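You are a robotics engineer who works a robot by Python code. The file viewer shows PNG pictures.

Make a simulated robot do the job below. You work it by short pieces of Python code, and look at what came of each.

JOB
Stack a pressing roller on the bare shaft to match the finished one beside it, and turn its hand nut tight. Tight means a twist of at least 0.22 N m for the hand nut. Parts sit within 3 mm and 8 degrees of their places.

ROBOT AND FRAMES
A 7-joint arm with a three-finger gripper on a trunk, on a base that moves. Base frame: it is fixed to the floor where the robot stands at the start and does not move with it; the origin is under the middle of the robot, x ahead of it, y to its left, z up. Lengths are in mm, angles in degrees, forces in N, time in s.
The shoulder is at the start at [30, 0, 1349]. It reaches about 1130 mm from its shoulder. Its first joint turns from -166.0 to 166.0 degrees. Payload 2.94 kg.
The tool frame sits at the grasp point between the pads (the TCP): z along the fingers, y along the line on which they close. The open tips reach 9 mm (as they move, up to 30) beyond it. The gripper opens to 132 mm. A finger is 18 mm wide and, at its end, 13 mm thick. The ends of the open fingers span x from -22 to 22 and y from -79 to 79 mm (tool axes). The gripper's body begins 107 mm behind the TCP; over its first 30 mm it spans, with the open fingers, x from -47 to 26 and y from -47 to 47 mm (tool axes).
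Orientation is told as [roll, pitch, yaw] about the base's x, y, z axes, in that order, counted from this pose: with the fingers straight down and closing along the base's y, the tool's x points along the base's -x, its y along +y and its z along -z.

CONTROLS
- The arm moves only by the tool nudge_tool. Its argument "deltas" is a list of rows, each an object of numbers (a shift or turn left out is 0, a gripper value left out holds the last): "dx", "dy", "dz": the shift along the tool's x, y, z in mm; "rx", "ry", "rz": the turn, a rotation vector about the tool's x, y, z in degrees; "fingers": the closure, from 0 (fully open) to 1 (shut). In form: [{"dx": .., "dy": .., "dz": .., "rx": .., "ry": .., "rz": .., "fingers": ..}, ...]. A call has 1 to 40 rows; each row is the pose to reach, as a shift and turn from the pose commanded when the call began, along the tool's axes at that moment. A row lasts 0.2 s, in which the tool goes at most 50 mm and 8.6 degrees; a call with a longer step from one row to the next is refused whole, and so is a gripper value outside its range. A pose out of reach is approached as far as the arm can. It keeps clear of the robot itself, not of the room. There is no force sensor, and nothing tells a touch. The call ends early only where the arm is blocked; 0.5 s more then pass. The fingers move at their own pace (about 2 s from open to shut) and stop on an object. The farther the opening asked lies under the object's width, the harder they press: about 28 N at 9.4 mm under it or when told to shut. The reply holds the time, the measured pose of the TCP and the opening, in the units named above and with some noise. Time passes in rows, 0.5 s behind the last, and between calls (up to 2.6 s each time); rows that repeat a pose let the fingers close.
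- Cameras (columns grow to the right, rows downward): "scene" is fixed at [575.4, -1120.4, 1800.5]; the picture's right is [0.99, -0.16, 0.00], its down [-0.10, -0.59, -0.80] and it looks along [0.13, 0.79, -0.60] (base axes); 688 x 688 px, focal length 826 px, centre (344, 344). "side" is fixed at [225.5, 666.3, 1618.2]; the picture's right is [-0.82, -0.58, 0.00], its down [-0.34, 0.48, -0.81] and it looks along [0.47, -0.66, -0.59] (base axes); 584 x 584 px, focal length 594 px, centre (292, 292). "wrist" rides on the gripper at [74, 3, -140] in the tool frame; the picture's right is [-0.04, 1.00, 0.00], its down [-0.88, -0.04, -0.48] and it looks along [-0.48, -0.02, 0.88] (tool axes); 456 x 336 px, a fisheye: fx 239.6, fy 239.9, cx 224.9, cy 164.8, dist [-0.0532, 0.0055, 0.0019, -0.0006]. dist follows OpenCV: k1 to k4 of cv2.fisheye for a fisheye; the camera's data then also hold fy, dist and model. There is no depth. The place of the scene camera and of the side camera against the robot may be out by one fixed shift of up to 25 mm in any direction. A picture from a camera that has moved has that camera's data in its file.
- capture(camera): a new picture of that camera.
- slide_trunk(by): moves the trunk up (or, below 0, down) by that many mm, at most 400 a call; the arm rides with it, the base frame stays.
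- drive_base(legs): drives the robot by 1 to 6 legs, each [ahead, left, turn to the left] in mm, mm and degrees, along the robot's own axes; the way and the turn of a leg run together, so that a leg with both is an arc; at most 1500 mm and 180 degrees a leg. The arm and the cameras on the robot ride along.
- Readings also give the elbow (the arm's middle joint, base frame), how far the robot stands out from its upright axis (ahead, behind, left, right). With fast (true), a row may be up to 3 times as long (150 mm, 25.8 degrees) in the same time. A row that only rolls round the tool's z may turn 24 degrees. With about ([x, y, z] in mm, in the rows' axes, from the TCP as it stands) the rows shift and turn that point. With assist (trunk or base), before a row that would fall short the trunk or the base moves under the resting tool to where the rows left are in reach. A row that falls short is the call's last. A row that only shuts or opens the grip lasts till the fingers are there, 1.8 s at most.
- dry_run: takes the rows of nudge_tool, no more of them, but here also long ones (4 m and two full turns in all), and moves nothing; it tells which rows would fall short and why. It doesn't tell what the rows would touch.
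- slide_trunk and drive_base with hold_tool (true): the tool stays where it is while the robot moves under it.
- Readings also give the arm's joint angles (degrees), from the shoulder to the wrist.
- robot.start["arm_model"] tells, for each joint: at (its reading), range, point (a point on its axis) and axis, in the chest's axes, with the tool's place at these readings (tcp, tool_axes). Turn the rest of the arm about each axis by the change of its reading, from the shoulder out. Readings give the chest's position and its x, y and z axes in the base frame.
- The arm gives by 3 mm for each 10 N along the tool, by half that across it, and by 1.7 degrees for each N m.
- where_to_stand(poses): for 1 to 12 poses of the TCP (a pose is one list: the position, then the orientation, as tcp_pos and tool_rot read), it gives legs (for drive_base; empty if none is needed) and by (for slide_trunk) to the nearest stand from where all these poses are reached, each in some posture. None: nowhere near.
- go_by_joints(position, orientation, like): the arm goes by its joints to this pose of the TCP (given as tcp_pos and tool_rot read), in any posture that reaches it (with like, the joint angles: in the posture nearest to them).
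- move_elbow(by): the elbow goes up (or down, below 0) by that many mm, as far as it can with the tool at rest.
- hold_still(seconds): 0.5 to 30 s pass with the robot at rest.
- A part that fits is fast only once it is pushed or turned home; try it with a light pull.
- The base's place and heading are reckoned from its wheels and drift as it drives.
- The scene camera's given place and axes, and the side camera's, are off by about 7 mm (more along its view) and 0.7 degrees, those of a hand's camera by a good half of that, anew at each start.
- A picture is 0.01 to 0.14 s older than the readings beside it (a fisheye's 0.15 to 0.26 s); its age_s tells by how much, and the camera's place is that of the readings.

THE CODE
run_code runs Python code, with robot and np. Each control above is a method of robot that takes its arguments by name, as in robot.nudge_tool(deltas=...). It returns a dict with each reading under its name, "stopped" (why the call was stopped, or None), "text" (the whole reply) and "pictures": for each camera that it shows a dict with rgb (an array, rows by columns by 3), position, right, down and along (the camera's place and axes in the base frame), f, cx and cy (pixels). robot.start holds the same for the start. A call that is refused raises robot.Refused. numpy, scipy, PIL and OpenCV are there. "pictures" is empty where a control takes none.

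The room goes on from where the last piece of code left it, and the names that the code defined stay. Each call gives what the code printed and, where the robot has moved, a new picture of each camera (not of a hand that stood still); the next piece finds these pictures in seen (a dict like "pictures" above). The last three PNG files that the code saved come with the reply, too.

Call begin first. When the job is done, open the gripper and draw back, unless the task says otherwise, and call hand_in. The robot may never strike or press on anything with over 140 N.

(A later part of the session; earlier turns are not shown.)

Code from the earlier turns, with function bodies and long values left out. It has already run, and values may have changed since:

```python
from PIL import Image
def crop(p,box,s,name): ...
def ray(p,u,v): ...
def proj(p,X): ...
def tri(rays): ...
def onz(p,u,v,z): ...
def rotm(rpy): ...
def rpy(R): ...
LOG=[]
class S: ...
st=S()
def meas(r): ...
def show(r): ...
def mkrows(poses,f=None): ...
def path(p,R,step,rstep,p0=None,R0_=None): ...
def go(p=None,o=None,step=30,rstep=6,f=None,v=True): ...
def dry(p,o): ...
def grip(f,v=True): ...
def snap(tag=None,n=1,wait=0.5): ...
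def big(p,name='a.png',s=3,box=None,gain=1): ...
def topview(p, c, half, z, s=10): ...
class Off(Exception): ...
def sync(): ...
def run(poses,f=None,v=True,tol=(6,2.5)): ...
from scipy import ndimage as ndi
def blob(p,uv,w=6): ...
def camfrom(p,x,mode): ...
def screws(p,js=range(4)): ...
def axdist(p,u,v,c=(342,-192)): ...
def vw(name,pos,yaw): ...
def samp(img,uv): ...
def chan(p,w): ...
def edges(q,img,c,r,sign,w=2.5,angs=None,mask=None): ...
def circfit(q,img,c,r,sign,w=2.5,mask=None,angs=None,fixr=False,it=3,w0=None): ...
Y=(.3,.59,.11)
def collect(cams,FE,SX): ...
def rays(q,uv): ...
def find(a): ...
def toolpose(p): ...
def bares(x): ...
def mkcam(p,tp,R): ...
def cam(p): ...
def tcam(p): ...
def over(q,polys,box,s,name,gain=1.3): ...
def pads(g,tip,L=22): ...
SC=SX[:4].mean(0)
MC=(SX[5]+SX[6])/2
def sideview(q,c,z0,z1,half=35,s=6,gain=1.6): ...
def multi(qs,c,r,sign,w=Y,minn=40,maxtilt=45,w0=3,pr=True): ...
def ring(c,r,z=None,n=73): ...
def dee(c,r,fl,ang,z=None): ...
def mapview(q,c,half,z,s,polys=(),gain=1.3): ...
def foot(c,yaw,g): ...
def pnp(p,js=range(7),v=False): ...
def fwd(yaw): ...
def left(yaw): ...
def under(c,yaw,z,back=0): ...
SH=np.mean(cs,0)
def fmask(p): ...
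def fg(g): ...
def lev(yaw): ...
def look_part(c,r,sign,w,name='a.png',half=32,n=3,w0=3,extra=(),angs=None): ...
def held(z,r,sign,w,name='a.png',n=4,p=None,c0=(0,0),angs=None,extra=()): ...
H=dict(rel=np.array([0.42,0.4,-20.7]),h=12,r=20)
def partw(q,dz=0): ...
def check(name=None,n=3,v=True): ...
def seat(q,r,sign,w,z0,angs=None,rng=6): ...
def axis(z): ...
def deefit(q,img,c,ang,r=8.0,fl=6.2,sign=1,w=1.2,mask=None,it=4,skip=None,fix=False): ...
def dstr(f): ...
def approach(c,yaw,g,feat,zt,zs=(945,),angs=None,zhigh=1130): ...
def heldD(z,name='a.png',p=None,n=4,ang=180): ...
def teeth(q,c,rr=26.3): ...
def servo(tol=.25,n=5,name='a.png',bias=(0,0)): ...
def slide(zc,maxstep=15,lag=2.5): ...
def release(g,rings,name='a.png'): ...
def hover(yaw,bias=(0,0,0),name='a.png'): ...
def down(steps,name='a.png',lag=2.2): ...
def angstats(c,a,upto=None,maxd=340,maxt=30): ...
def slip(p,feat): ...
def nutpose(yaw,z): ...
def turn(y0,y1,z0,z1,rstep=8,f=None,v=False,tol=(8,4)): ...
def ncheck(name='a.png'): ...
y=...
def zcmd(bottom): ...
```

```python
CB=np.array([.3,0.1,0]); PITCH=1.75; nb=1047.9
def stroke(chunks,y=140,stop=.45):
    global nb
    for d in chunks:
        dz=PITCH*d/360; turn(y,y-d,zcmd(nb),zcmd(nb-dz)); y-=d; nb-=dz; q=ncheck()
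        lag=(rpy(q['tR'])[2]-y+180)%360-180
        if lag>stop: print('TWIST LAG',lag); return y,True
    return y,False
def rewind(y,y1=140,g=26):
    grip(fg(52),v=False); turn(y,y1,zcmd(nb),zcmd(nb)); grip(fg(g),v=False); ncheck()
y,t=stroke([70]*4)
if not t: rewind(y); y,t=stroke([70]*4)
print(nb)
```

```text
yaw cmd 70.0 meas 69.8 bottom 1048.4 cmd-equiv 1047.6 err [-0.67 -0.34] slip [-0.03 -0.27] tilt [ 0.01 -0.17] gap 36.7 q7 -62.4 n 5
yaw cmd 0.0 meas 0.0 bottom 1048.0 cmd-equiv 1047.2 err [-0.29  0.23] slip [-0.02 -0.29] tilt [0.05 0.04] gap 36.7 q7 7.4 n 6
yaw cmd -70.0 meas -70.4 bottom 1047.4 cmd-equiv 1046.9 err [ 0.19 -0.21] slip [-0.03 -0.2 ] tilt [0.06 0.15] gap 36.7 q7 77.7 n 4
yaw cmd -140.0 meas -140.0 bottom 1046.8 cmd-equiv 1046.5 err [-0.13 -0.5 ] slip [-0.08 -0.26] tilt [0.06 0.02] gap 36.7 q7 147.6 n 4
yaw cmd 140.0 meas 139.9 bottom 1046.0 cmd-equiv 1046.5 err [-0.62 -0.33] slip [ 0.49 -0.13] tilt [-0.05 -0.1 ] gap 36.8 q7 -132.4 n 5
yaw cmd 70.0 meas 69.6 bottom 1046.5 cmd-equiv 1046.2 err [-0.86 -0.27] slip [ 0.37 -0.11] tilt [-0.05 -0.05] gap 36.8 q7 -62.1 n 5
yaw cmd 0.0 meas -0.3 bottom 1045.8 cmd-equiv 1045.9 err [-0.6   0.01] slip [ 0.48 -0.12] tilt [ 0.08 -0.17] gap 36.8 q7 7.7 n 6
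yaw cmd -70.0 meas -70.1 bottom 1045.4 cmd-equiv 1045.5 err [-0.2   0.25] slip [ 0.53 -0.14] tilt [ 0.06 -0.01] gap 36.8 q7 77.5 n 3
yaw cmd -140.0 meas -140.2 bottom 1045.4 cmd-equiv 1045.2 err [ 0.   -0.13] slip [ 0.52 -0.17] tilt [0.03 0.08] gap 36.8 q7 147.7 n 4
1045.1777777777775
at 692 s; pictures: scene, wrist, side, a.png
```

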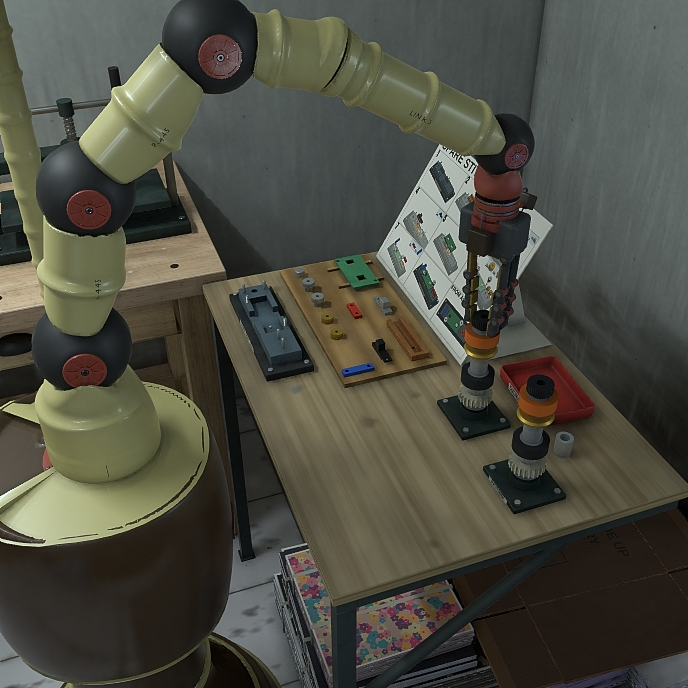

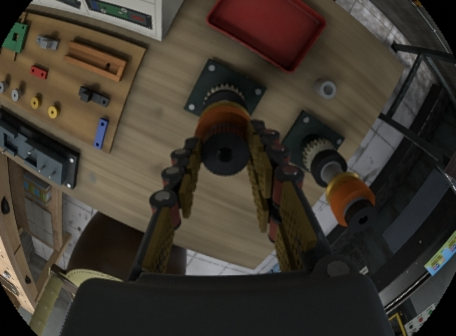

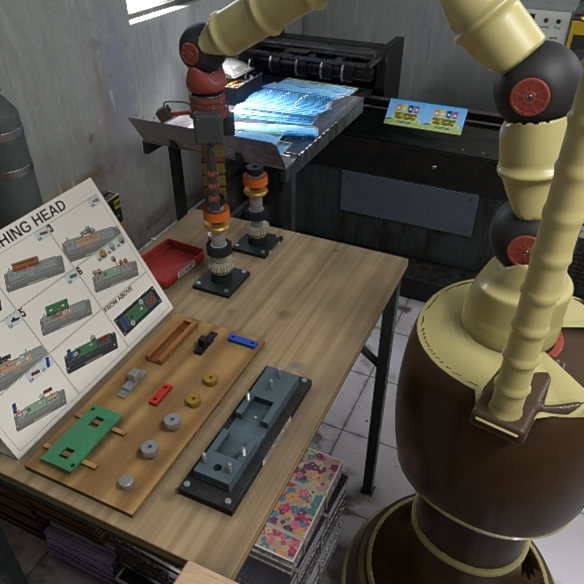

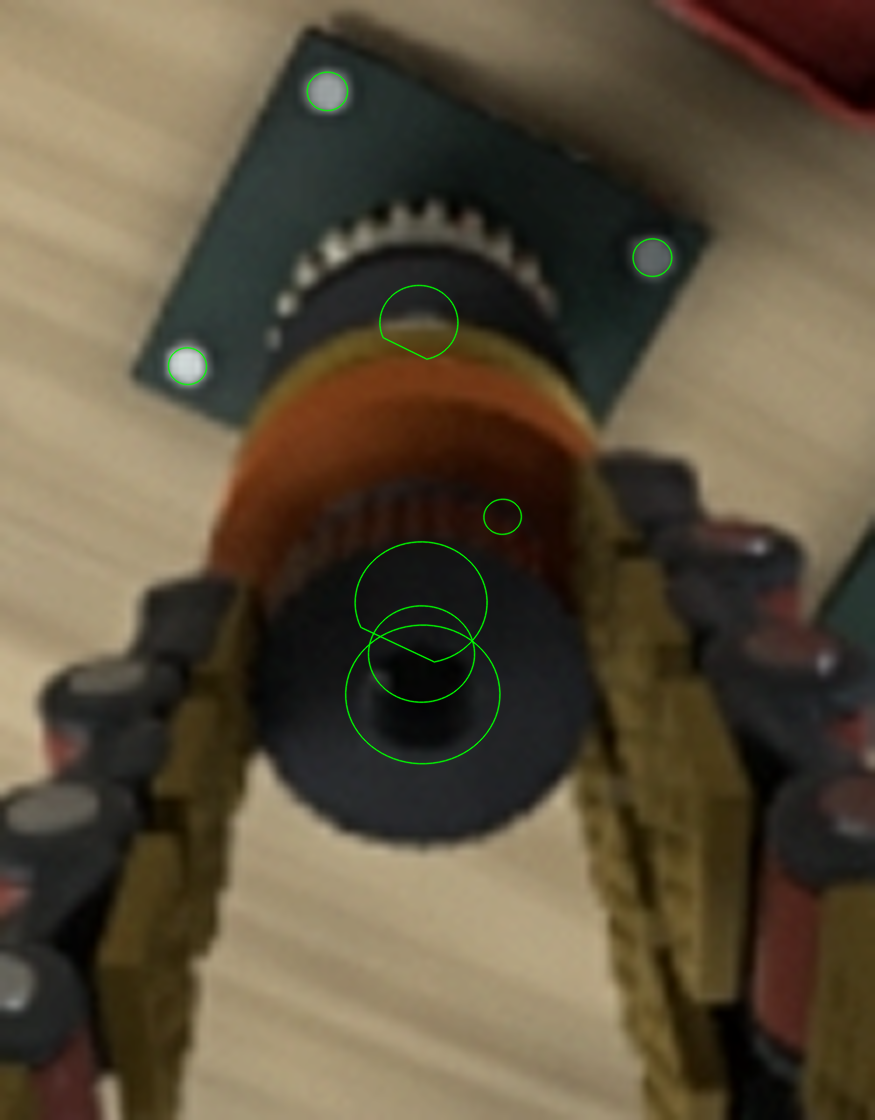

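```python
rewind(y); y,t=stroke([40]*7)
if not t: rewind(y); y,t=stroke([20]*14)
print(nb,y,t)
```

```text
yaw cmd 140.0 meas 139.9 bottom 1045.5 cmd-equiv 1045.2 err [-0.52 -0.06] slip [-0.09  0.15] tilt [-0.13  0.01] gap 36.9 q7 -132.4 n 5
yaw cmd 100.0 meas 99.9 bottom 1046.0 cmd-equiv 1045.0 err [-0.66 -0.19] slip [-0.19  0.16] tilt [-0.18 -0.14] gap 36.9 q7 -92.4 n 4
yaw cmd 60.0 meas 59.8 bottom 1046.1 cmd-equiv 1044.8 err [-0.58  0.05] slip [-0.22  0.13] tilt [-0.15 -0.1 ] gap 36.9 q7 -52.3 n 5
yaw cmd 20.0 meas 19.8 bottom 1045.5 cmd-equiv 1044.6 err [-0.48  0.06] slip [-0.17  0.19] tilt [-0.07 -0.02] gap 36.9 q7 -12.5 n 6
yaw cmd -20.0 meas -19.9 bottom 1045.7 cmd-equiv 1044.4 err [-0.34  0.11] slip [-0.11  0.23] tilt [-0.01  0.09] gap 36.9 q7 27.3 n 6
yaw cmd -60.0 meas -60.2 bottom 1044.9 cmd-equiv 1044.2 err [-0.39 -0.1 ] slip [-0.19  0.18] tilt [0.08 0.1 ] gap 36.9 q7 67.5 n 4
yaw cmd -100.0 meas -100.1 bottom 1044.7 cmd-equiv 1044.0 err [-0.38 -0.16] slip [0.   0.57] tilt [0.03 0.16] gap 36.9 q7 107.4 n 4
yaw cmd -140.0 meas -140.3 bottom 1043.9 cmd-equiv 1043.8 err [-0.28 -0.22] slip [-0.18  0.16] tilt [0.04 0.15] gap 36.9 q7 147.7 n 4
yaw cmd 140.0 meas 140.0 bottom 1044.0 cmd-equiv 1043.8 err [-1.42  0.28] slip [-1.09 -0.17] tilt [-0.02 -0.19] gap 36.3 q7 -132.5 n 5
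yaw cmd 120.0 meas 119.9 bottom 1043.8 cmd-equiv 1043.7 err [-1.38  0.77] slip [-1.12 -0.15] tilt [-0.07 -0.18] gap 36.3 q7 -112.5 n 5
yaw cmd 100.0 meas 100.2 bottom 1044.6 cmd-equiv 1043.6 err [-0.91  0.88] slip [-1.15 -0.18] tilt [ 0.02 -0.34] gap 36.3 q7 -92.9 n 4
yaw cmd 80.0 meas 80.0 bottom 1043.9 cmd-equiv 1043.5 err [-0.59  0.82] slip [-1.18 -0.22] tilt [ 0.01 -0.36] gap 36.3 q7 -72.7 n 5
yaw cmd 60.0 meas 59.8 bottom 1044.2 cmd-equiv 1043.4 err [-0.05  0.89] slip [-1.21 -0.27] tilt [-0.03 -0.32] gap 36.3 q7 -52.5 n 5
yaw cmd 40.0 meas 39.8 bottom 1044.2 cmd-equiv 1043.3 err [0.28 0.82] slip [-1.16 -0.17] tilt [-0.04 -0.28] gap 36.3 q7 -32.5 n 6
yaw cmd 20.0 meas 19.9 bottom 1044.3 cmd-equiv 1043.2 err [0.39 0.68] slip [-1.16 -0.22] tilt [-0.08 -0.28] gap 36.3 q7 -12.5 n 6
yaw cmd 0.0 meas -0.1 bottom 1044.1 cmd-equiv 1043.1 err [0.69 0.3 ] slip [-1.1  -0.32] tilt [-0.15 -0.32] gap 36.3 q7 7.7 n 6
yaw cmd -20.0 meas -20.1 bottom 1043.8 cmd-equiv 1043.0 err [ 0.92 -0.08] slip [-1.1 -0.2] tilt [ 0.02 -0.41] gap 36.3 q7 27.7 n 5
yaw cmd -40.0 meas -40.1 bottom 1044.0 cmd-equiv 1042.9 err [ 0.46 -0.39] slip [-1.08 -0.17] tilt [ 0.11 -0.2 ] gap 36.3 q7 47.6 n 5
yaw cmd -60.0 meas -60.1 bottom 1042.9 cmd-equiv 1042.8 err [ 0.49 -1.  ] slip [-1.11 -0.2 ] tilt [ 0.15 -0.11] gap 36.3 q7 67.7 n 4
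yaw cmd -80.0 meas -79.9 bottom 1042.8 cmd-equiv 1042.7 err [ 0.1  -1.32] slip [-1.01 -0.14] tilt [ 0.14 -0.  ] gap 36.3 q7 87.4 n 3
yaw cmd -100.0 meas -100.2 bottom 1043.2 cmd-equiv 1042.7 err [-0.18 -1.12] slip [-1.04  0.07] tilt [0.14 0.08] gap 36.3 q7 107.7 n 4
yaw cmd -120.0 meas -119.9 bottom 1042.7 cmd-equiv 1042.6 err [-0.65 -1.38] slip [-1.14 -0.16] tilt [0.12 0.29] gap 36.3 q7 127.3 n 4
yaw cmd -140.0 meas -140.3 bottom 1043.5 cmd-equiv 1042.5 err [-0.9  -1.11] slip [-1.12 -0.19] tilt [0.14 0.16] gap 36.3 q7 147.9 n 4
1042.4555555555567 -140 False
at 746 s; pictures: scene, wrist, side, a.png
```

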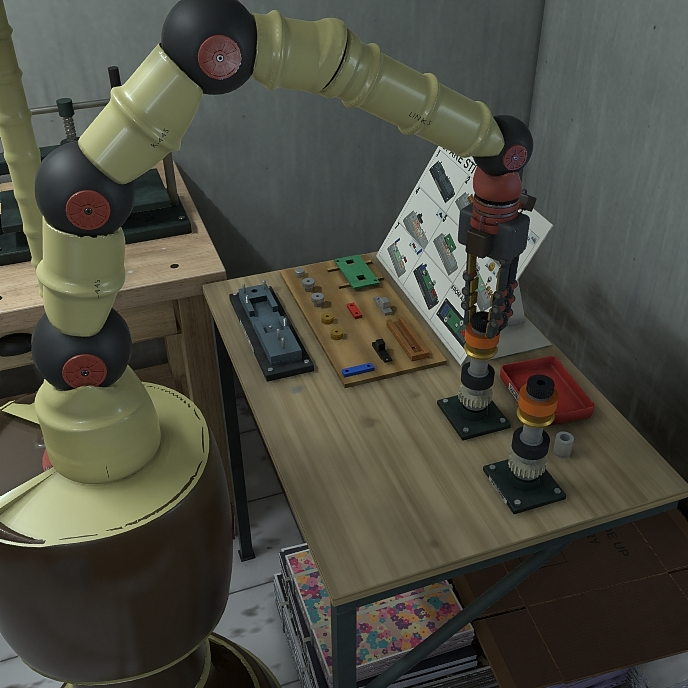

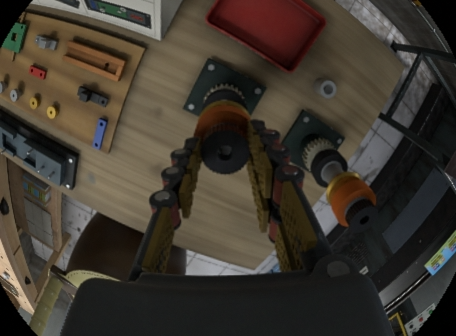

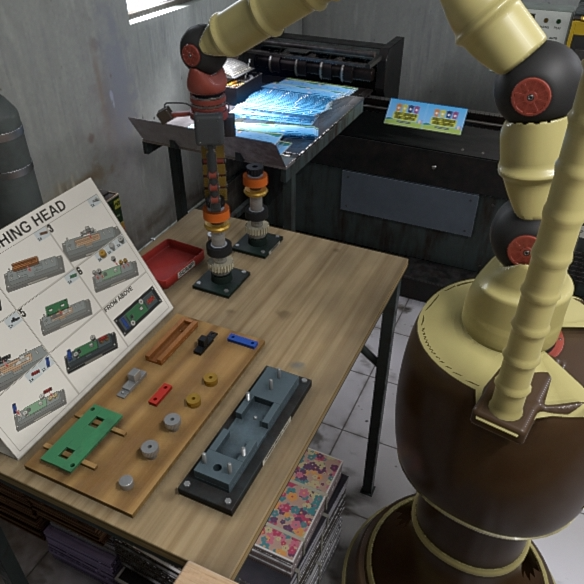

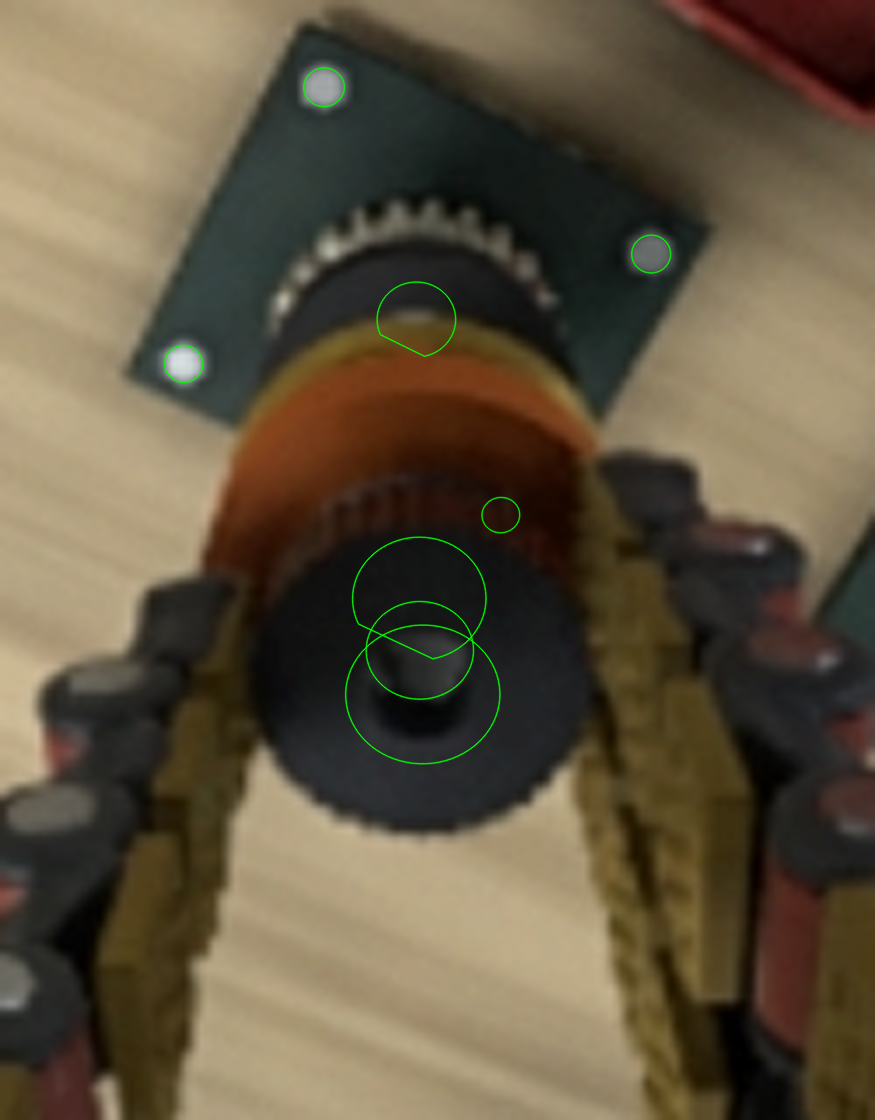

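```python
nb=1043.2; rewind(y); i0=len(LOG)-1; y,t=stroke([14]*20,stop=.4); print(nb,y,t)
```

```text
yaw cmd 140.0 meas 139.8 bottom 1043.5 cmd-equiv 1043.2 err [-0.92  0.18] slip [-1.04 -0.07] tilt [ 0.   -0.12] gap 36.6 q7 -132.3 n 5
yaw cmd 126.0 meas 126.1 bottom 1043.4 cmd-equiv 1043.1 err [-1.01 -0.14] slip [-1.07 -0.07] tilt [-0.1  -0.17] gap 36.6 q7 -118.8 n 5
yaw cmd 112.0 meas 112.4 bottom 1043.2 cmd-equiv 1043.1 err [-0.63 -0.95] slip [ 0.15 -0.17] tilt [-0.1  -0.19] gap 36.4 q7 -105.0 n 4
yaw cmd 98.0 meas 98.5 bottom 1043.7 cmd-equiv 1043.0 err [-0.8  -1.31] slip [ 0.76 -0.48] tilt [-0.15  0.19] gap 36.4 q7 -90.7 n 4
TWIST LAG 0.46867183990875105
1042.9958333333336 98 True
at 759 s; pictures: scene, wrist, side, a.png
```

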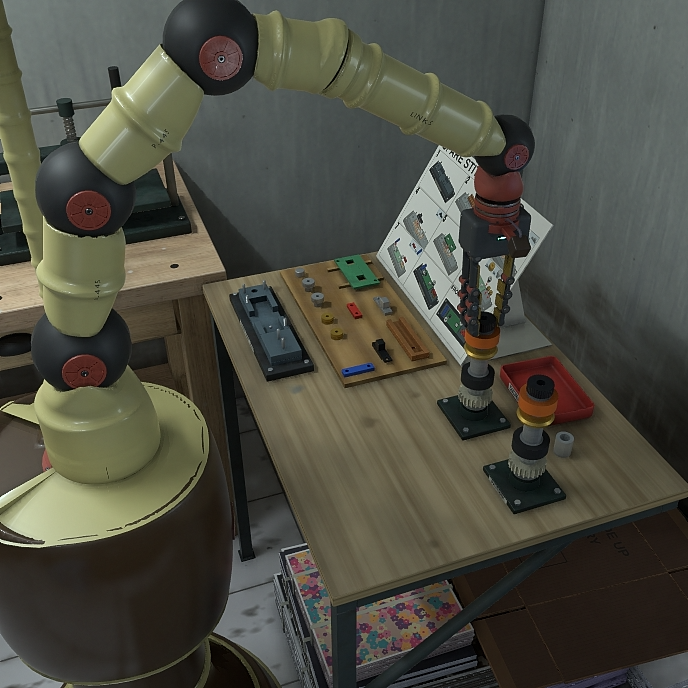

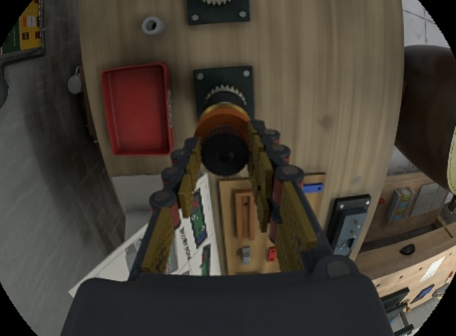

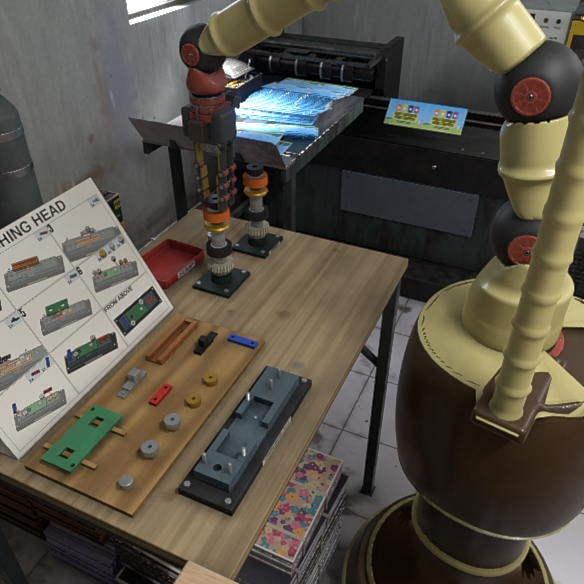

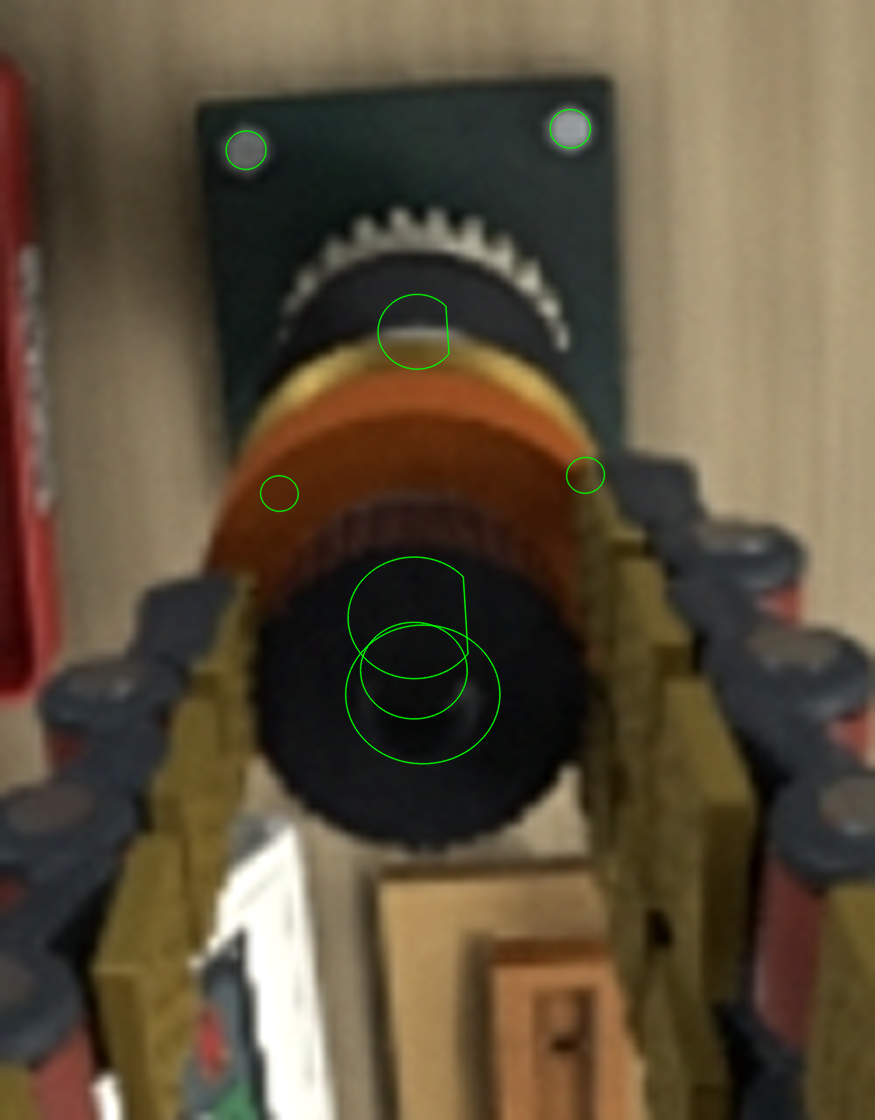

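```python
def knurl(p,N=None):
    q=tcam(p); s,_=slip(p,H['feat']); c=H['rel'][:2]+s
    a=np.radians(np.arange(130,230,.5)); zs=H['rel'][2]-np.arange(3,12,1.)
    X=np.stack([c[0]+18.5*np.cos(a)+0*zs[:,None],c[1]+18.5*np.sin(a)+0*zs[:,None],zs[:,None]+0*a],-1)
    v=samp(chan(p,(.5,.3,.2)),proj(q,X)).mean(0); v=(v-ndi.uniform_filter1d(v,20))*np.hanning(len(v))
    if N is None: return {n:round(float(abs((v*np.exp(1j*n*a)).sum())),0) for n in range(30,62,2)}
    z=(v*np.exp(1j*N*(a-np.pi))).sum(); return np.degrees(np.angle(z))/N,abs(z)
print(knurl(LOG[i0])); print(knurl(LOG[i0-1]))
def yawlag(p):
    q=pnp(p); yc=rpy(p['cR'])[2]; return (rpy(q['tR'])[2]-yc+180)%360-180
free=[yawlag(p) for p in LOG[i0-24:i0+1]]; print('free lag',np.mean(free),np.std(free))
i1=len(LOG); L=[]
for k in range(10):
    turn(y,y-3,zcmd(nb),zcmd(nb),rstep=1.5); y-=3; p=snap('tq',4); L.append(yawlag(p)); print(y,'lag %.2f'%L[-1],'read %.1f'%(st.r['tool_rot'][2]-y),'gap',p['gap'],slip(p,H['feat'])[0])
print('mean lag',np.mean(L),'torque',(np.mean(L)-np.mean(free))/1.7)
```

```text
{30: 32.0, 32: 49.0, 34: 45.0, 36: 21.0, 38: 21.0, 40: 34.0, 42: 27.0, 44: 11.0, 46: 3.0, 48: 9.0, 50: 10.0, 52: 9.0, 54: 8.0, 56: 9.0, 58: 8.0, 60: 5.0}
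{30: 55.0, 32: 82.0, 34: 89.0, 36: 84.0, 38: 87.0, 40: 83.0, 42: 58.0, 44: 29.0, 46: 13.0, 48: 10.0, 50: 13.0, 52: 15.0, 54: 12.0, 56: 6.0, 58: 4.0, 60: 2.0}
free lag -0.10270884534538141 0.12421473253806913
95 lag 0.52 read 0.5 gap 36.4 [ 0.78 -0.49]
92 lag 0.78 read 0.7 gap 36.4 [ 0.77 -0.53]
89 lag 0.76 read 0.7 gap 36.8 [ 0.21 -0.44]
86 lag 0.27 read 0.2 gap 36.8 [-1.02 -0.05]
83 lag 0.48 read 0.4 gap 36.8 [-0.79  0.03]
80 lag 0.45 read 0.3 gap 36.8 [-0.59  0.07]
77 lag 0.45 read 0.3 gap 36.8 [-0.5   0.25]
74 lag 0.58 read 0.6 gap 36.8 [-0.15  0.08]
71 lag 0.43 read 0.4 gap 36.8 [0.25 0.17]
68 lag 0.44 read 0.4 gap 36.8 [ 0.39 -0.1 ]
mean lag 0.5165373519171738 torque 0.3642624689779736
at 771 s; pictures: scene, wrist, side
```

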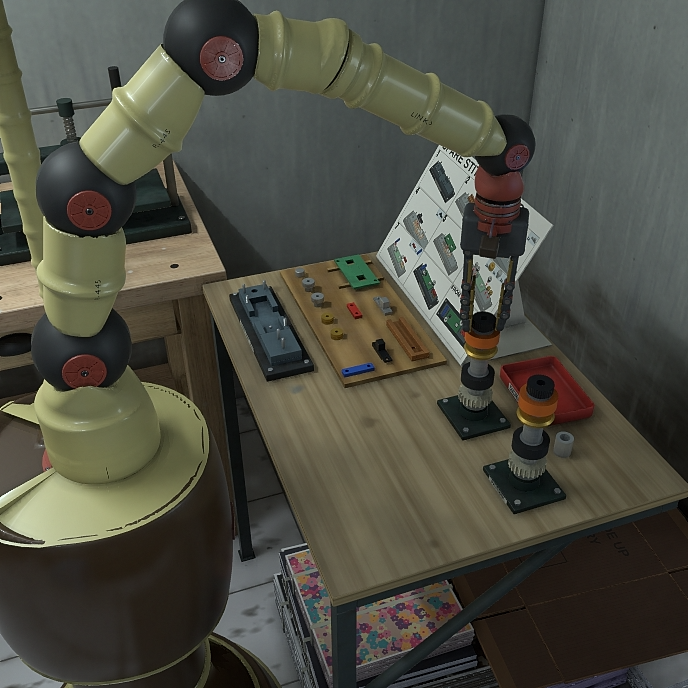

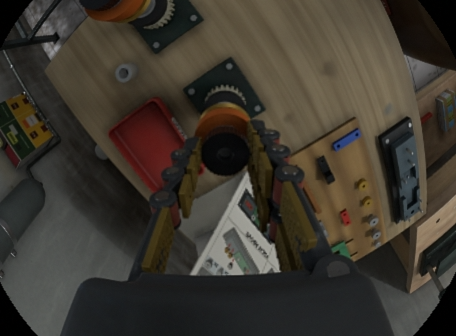

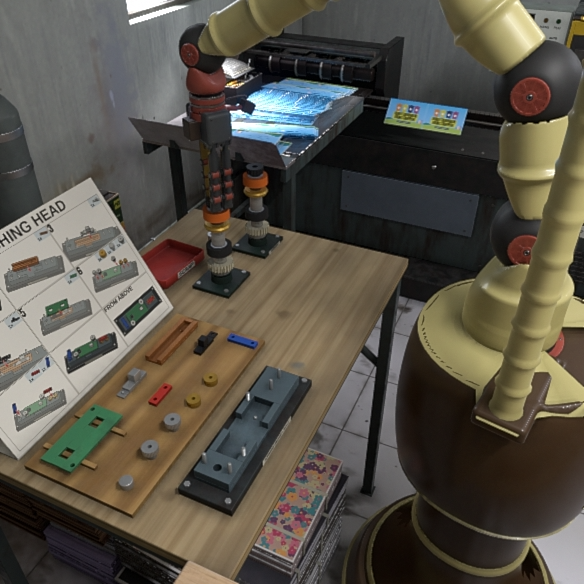

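```python
def strip(p):
    q=tcam(p); s,_=slip(p,H['feat']); c=H['rel'][:2]+s
    a=np.radians(np.arange(-65,65,.25)); rr=np.arange(17.0,20.2,.15)
    X=np.stack([c[0]+rr[:,None]*np.cos(a),c[1]+rr[:,None]*np.sin(a),H['rel'][2]+0*rr[:,None]+0*a],-1)
    v=samp(chan(p,Y),proj(q,X)); lo,hi=v[:4].mean(0),v[-4:].mean(0)
    e=((v-lo)/np.maximum(hi-lo,8)).clip(0,1).mean(0); e=e-ndi.uniform_filter1d(e,40)
    a2=np.radians(np.arange(115,245,.25)); zs=H['rel'][2]-np.arange(1,14,.5)
    X=np.stack([c[0]+18.5*np.cos(a2)+0*zs[:,None],c[1]+18.5*np.sin(a2)+0*zs[:,None],zs[:,None]+0*a2],-1)
    w=samp(chan(p,(.5,.3,.2)),proj(q,X)); w=w-ndi.uniform_filter1d(w.mean(0),44)
    return a,e,a2,w
ids=list(range(i0-8,len(LOG))); rows=[]
for i in ids:
    p=LOG[i]; a,e,a2,w=strip(p); yw=rpy(toolpose(p)[1])[2]; out=[]
    for N in (36,40):
        z=(e*np.hanning(len(e))*np.exp(1j*N*a)).sum(); z2=(w.mean(0)*np.hanning(len(a2))*np.exp(1j*N*a2)).sum(); P_=360/N
        out.append('N%d edge %.1f (%.1f) side %.1f (%.0f)'%(N,(np.degrees(np.angle(z))/N)%P_,abs(z),(np.degrees(np.angle(z2))/N)%P_,abs(z2)))
    print(i,'yaw %.1f'%yw,out)
    rows.append(np.clip(128+w*14,0,255)); rows.append(np.zeros((2,w.shape[1])))
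Image.fromarray(np.vstack(rows).astype(np.uint8)).resize((1040,len(ids)*56)).save('a.png')
```

```text
310 yaw -0.2 ['N36 edge 3.5 (3.0) side 1.8 (89)', 'N40 edge 1.5 (0.5) side 1.7 (124)']
311 yaw -20.1 ['N36 edge 5.2 (4.3) side 1.6 (109)', 'N40 edge 6.9 (3.6) side 2.1 (195)']
312 yaw -40.1 ['N36 edge 3.2 (3.2) side 1.6 (172)', 'N40 edge 3.0 (0.2) side 2.3 (193)']
313 yaw -60.2 ['N36 edge 3.0 (3.5) side 2.2 (138)', 'N40 edge 8.7 (0.9) side 2.1 (189)']
314 yaw -79.8 ['N36 edge 3.0 (2.3) side 1.6 (127)', 'N40 edge 1.0 (1.6) side 2.5 (117)']
315 yaw -100.2 ['N36 edge 2.5 (3.4) side 1.9 (219)', 'N40 edge 3.5 (1.0) side 3.2 (162)']
316 yaw -119.9 ['N36 edge 3.2 (3.2) side 1.1 (159)', 'N40 edge 1.6 (0.6) side 2.6 (181)']
317 yaw -140.3 ['N36 edge 3.3 (3.1) side 0.5 (174)', 'N40 edge 1.8 (0.4) side 1.8 (185)']
318 yaw 139.8 ['N36 edge 3.0 (3.0) side 8.8 (44)', 'N40 edge 2.0 (0.8) side 2.2 (81)']
319 yaw 126.1 ['N36 edge 3.2 (3.2) side 9.1 (18)', 'N40 edge 2.2 (1.0) side 2.4 (112)']
320 yaw 112.3 ['N36 edge 7.2 (3.9) side 7.1 (29)', 'N40 edge 6.5 (1.1) side 6.3 (161)']
321 yaw 98.5 ['N36 edge 0.6 (4.8) side 6.0 (90)', 'N40 edge 1.4 (2.4) side 8.8 (97)']
322 yaw 95.5 ['N36 edge 0.5 (5.0) side 6.8 (57)', 'N40 edge 1.0 (1.5) side 0.1 (104)']
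323 yaw 92.8 ['N36 edge 0.9 (5.1) side 7.0 (12)', 'N40 edge 1.0 (2.4) side 0.8 (111)']
324 yaw 89.7 ['N36 edge 3.3 (2.2) side 6.6 (81)', 'N40 edge 0.1 (0.9) side 3.4 (117)']
325 yaw 86.3 ['N36 edge 7.5 (3.3) side 1.0 (8)', 'N40 edge 6.3 (0.8) side 5.6 (75)']
326 yaw 83.4 ['N36 edge 9.8 (3.6) side 8.6 (43)', 'N40 edge 8.3 (1.6) side 8.9 (79)']
327 yaw 80.4 ['N36 edge 2.8 (3.4) side 0.7 (28)', 'N40 edge 2.1 (2.4) side 2.8 (26)']
328 yaw 77.4 ['N36 edge 5.2 (3.4) side 8.9 (96)', 'N40 edge 3.6 (1.4) side 6.5 (94)']
329 yaw 74.6 ['N36 edge 8.7 (2.9) side 4.2 (42)', 'N40 edge 8.0 (1.8) side 7.6 (77)']
330 yaw 71.4 ['N36 edge 1.7 (2.0) side 7.4 (35)', 'N40 edge 1.7 (1.3) side 1.8 (86)']
331 yaw 68.4 ['N36 edge 5.2 (3.6) side 7.9 (60)', 'N40 edge 4.1 (1.4) side 4.9 (113)']
at 771 s; pictures: a.png
```

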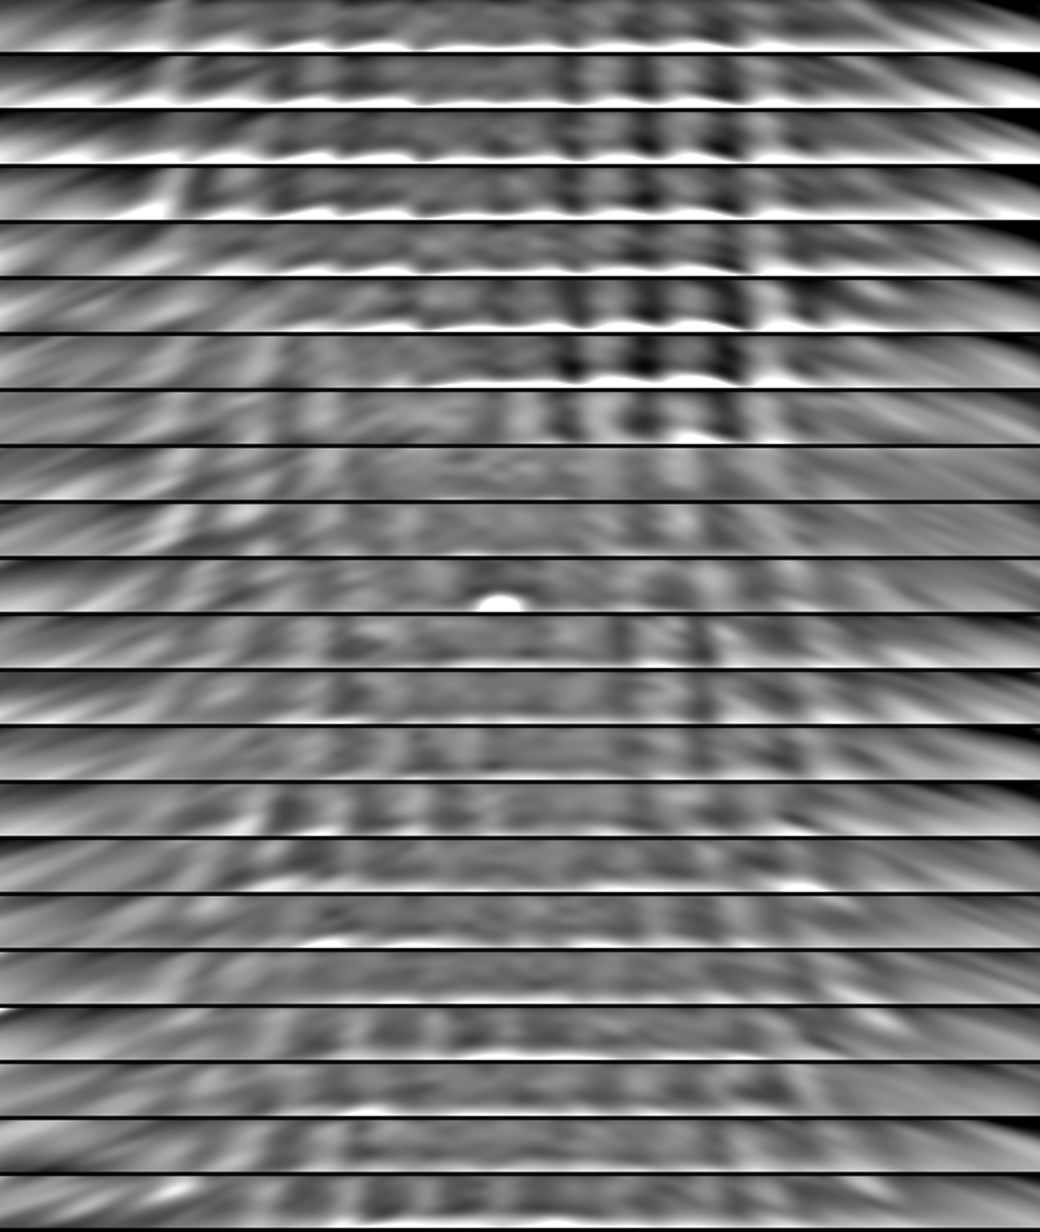

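```python
grip(fg(60),v=False); p=snap('rel',3); print('lag after release %.2f'%yawlag(p))
go(st.p*[1,1,0]+[0,0,1140],step=12); go(st.p,[0,0,10],f=0)
mid=(SH+np.r_[MC[:2],1040])/2
go([mid[0]-120,mid[1]-22,1130],[0,0,10.3],step=20); go(st.p+[-15,-3,-110],step=15)
p=snap('final',5); q=pnp(p,v=True); big(p,'a.png',gain=1.4)
MH=np.r_[MC[:2]+(SH-SC)[:2],1040]
Image.fromarray(np.hstack([sideview(q,c,860,1090,38,5,1.6) for c in (SH,MH)])).save('b.png')
```

```text
lag after release -0.07
t 773.9 tcp [963.1, -112.1, 1142.8] rot [0.2, -0.4, 67.8] gap 60.2 q [-7.4, 10.4, 21.2, 80.6, 0.4, 67.5, -60.6] stopped None | cmd [ 964.22 -110.45 1140.  ] [ 0.  0. 68.]
t 776.2 tcp [962.8, -112.4, 1143.3] rot [0.1, -0.1, 9.8] gap 132.0 q [-7.5, 10.2, 21.2, 80.8, 0.1, 67.4, -2.3] stopped None | cmd [ 964.22 -110.45 1140.  ] [ 0.  0. 10.]
t 778.4 tcp [857.6, -217.0, 1130.9] rot [0.1, -0.1, 10.1] gap 132.0 q [3.3, -5.0, 25.6, 97.6, 0.3, 61.4, -13.5] stopped None | cmd [ 858.08 -215.97 1130.  ] [ 0.   0.  10.3]
t 780.4 tcp [841.3, -220.4, 1021.8] rot [0.1, -0.1, 10.0] gap 132.0 q [3.7, -3.1, 32.6, 102.9, 0.2, 47.3, -13.9] stopped None | cmd [ 843.08 -218.97 1020.  ] [ 0.   0.  10.3]
pnp 5 [ 0.58  0.79  0.36  0.05 -0.03  0.07] rms 0.18280122046474923
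at 781 s; pictures: scene, wrist, side, a.png, b.png
```

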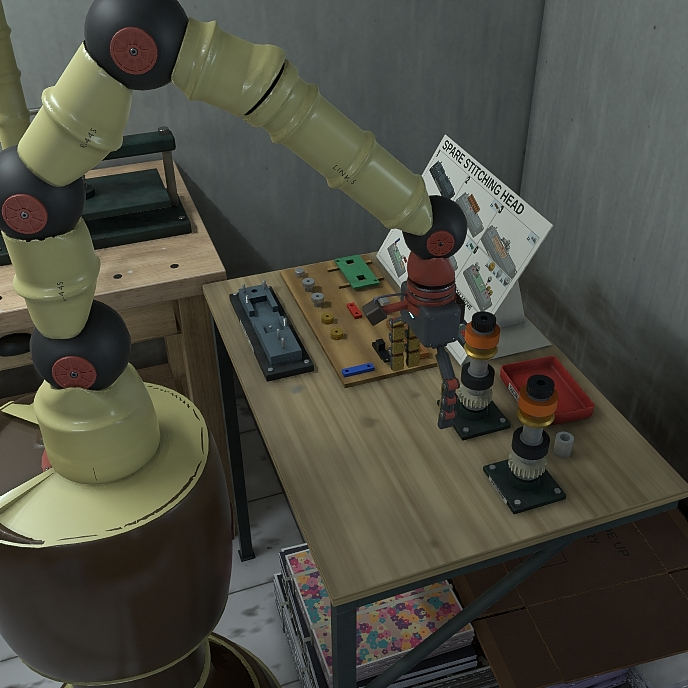

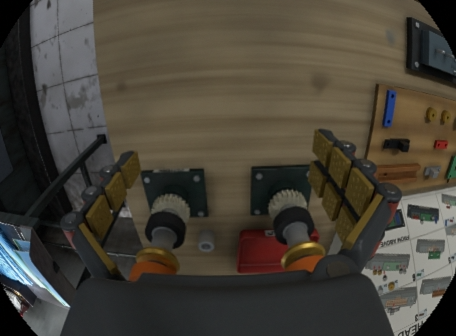

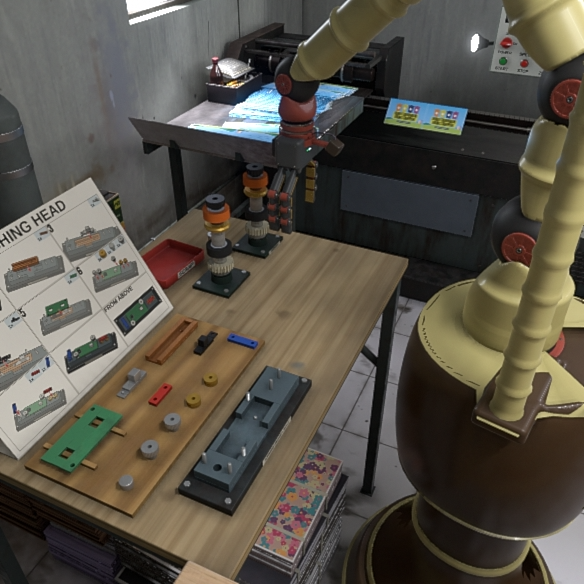

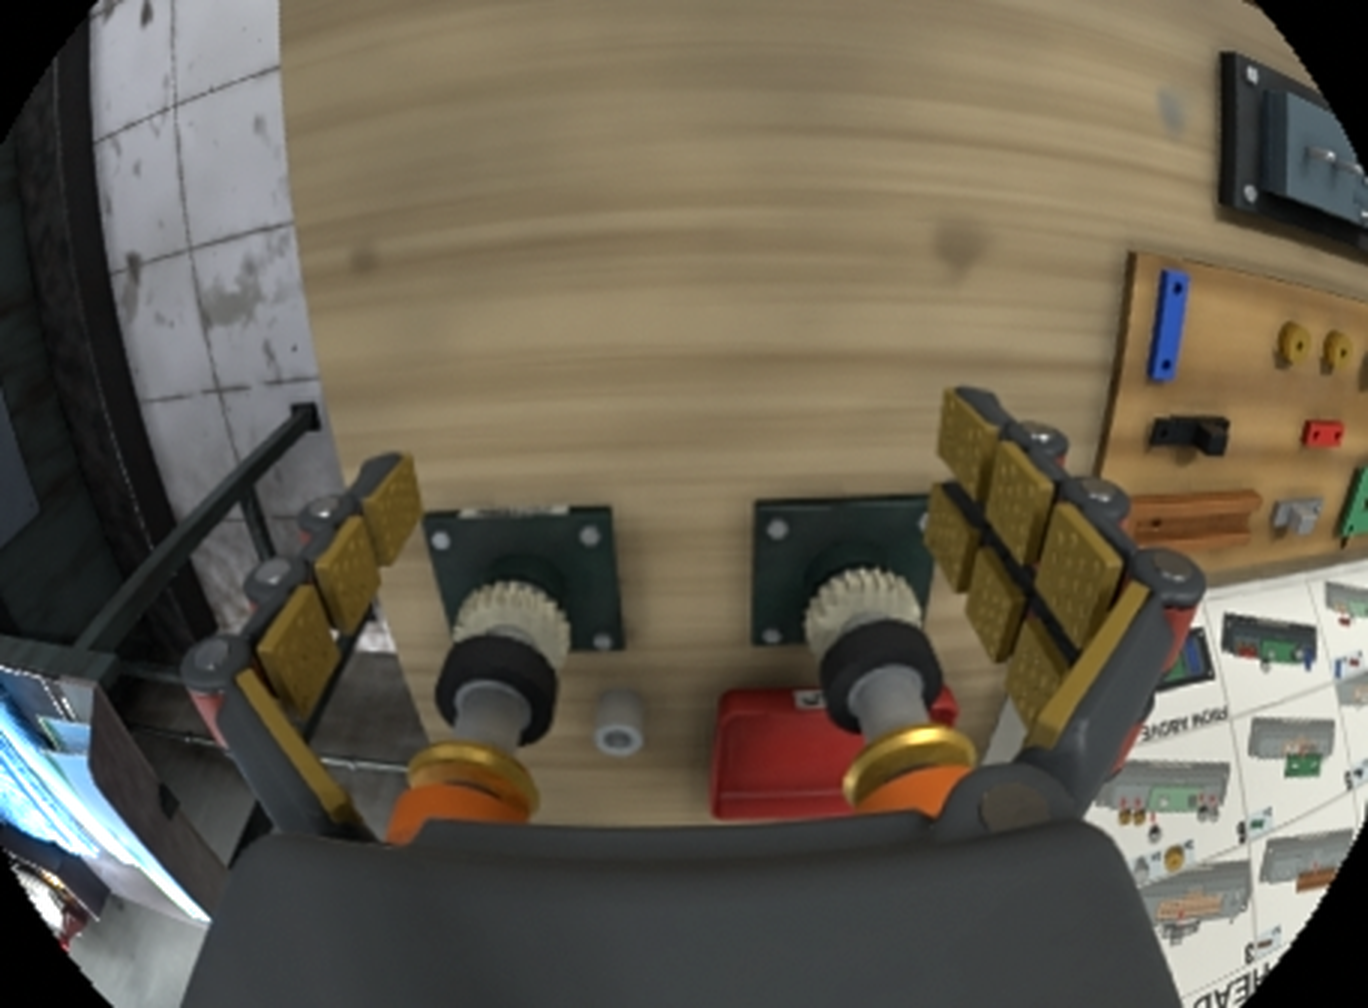

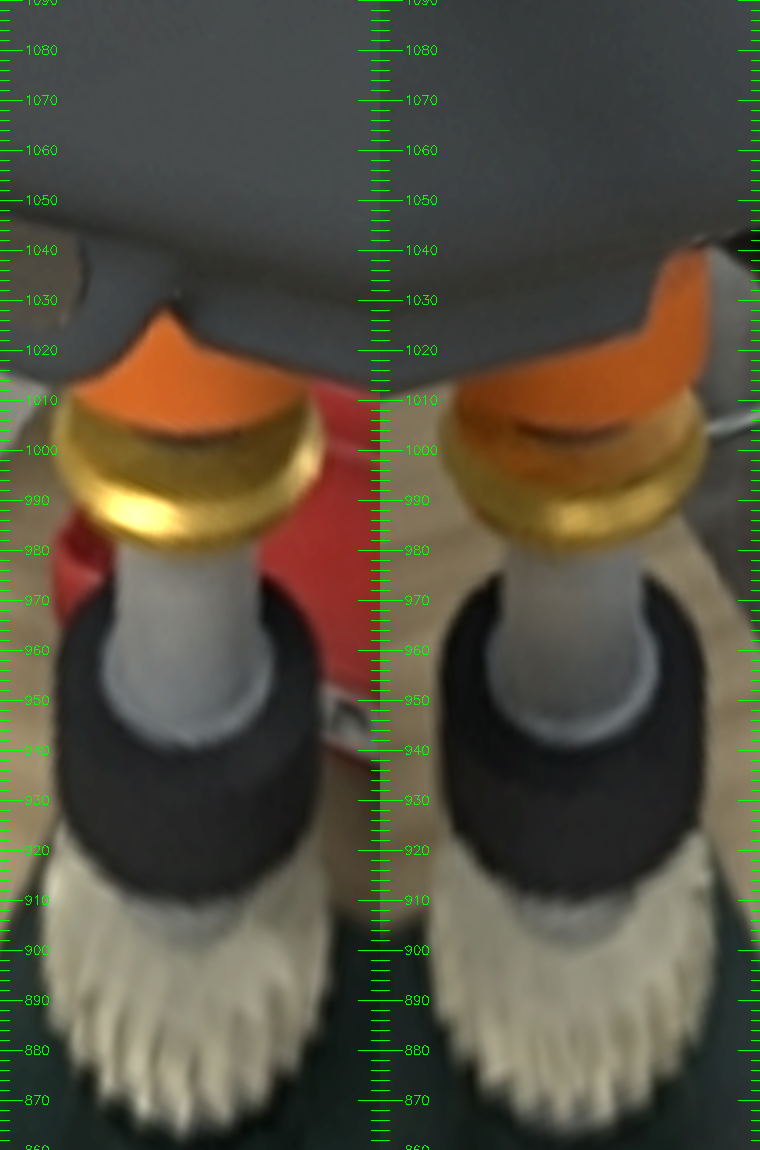

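```python
go(st.p+[0,0,60],step=15); go(st.p+[30,5,0],[0,-30,10.3],step=10,rstep=4)
p=snap('final',6); q=pnp(p,v=True); big(p,'a.png',gain=1.4)
Image.fromarray(np.hstack([sideview(q,c,860,1090,38,6,1.9) for c in (SH,MH)])).save('b.png')
go([800,-250,1170],[0,0,0],step=15,rstep=4); go([720,-330,1220],[0,0,0],step=20)
s0=robot.start['pictures']['scene']['rgb']; s1=robot.capture(camera='scene')['pictures']['scene']['rgb']
Image.fromarray(np.hstack([s0[120:600,200:688],s1[120:600,200:688]])).resize((1464,720),Image.LANCZOS).save('c.png')
```

```text
t 782.1 tcp [841.4, -218.7, 1080.7] rot [0.1, -0.1, 10.1] gap 132.0 q [3.6, -5.6, 28.9, 101.7, 0.2, 54.8, -13.8] stopped None | cmd [ 843.08 -218.97 1080.  ] [ 0.   0.  10.3]
t 784.1 tcp [871.7, -216.7, 1081.7] rot [0.1, -30.2, 10.0] gap 132.0 q [7.7, -20.9, 38.6, 113.0, 24.6, 22.0, -38.4] stopped None | cmd [ 873.08 -213.97 1080.  ] [  0.  -30.   10.3]
pnp 5 [ 0.21  0.44 -0.03  0.03 -0.02  0.05] rms 0.14748004524495825
t 786.9 tcp [797.4, -252.3, 1171.1] rot [0.4, -0.1, -0.4] gap 132.0 q [8.5, -12.3, 23.0, 103.7, 0.5, 65.5, -8.5] stopped None | cmd [ 800. -250. 1170.] [-0.  0.  0.]
t 789.3 tcp [718.1, -330.1, 1220.8] rot [0.3, -0.2, -0.2] gap 132.0 q [22.5, -20.0, 20.1, 107.6, 0.4, 72.1, -22.5] stopped None | cmd [ 720. -330. 1220.] [-0.  0. -0.]
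at 789 s; pictures: scene, wrist, side, a.png, b.png, c.png
```

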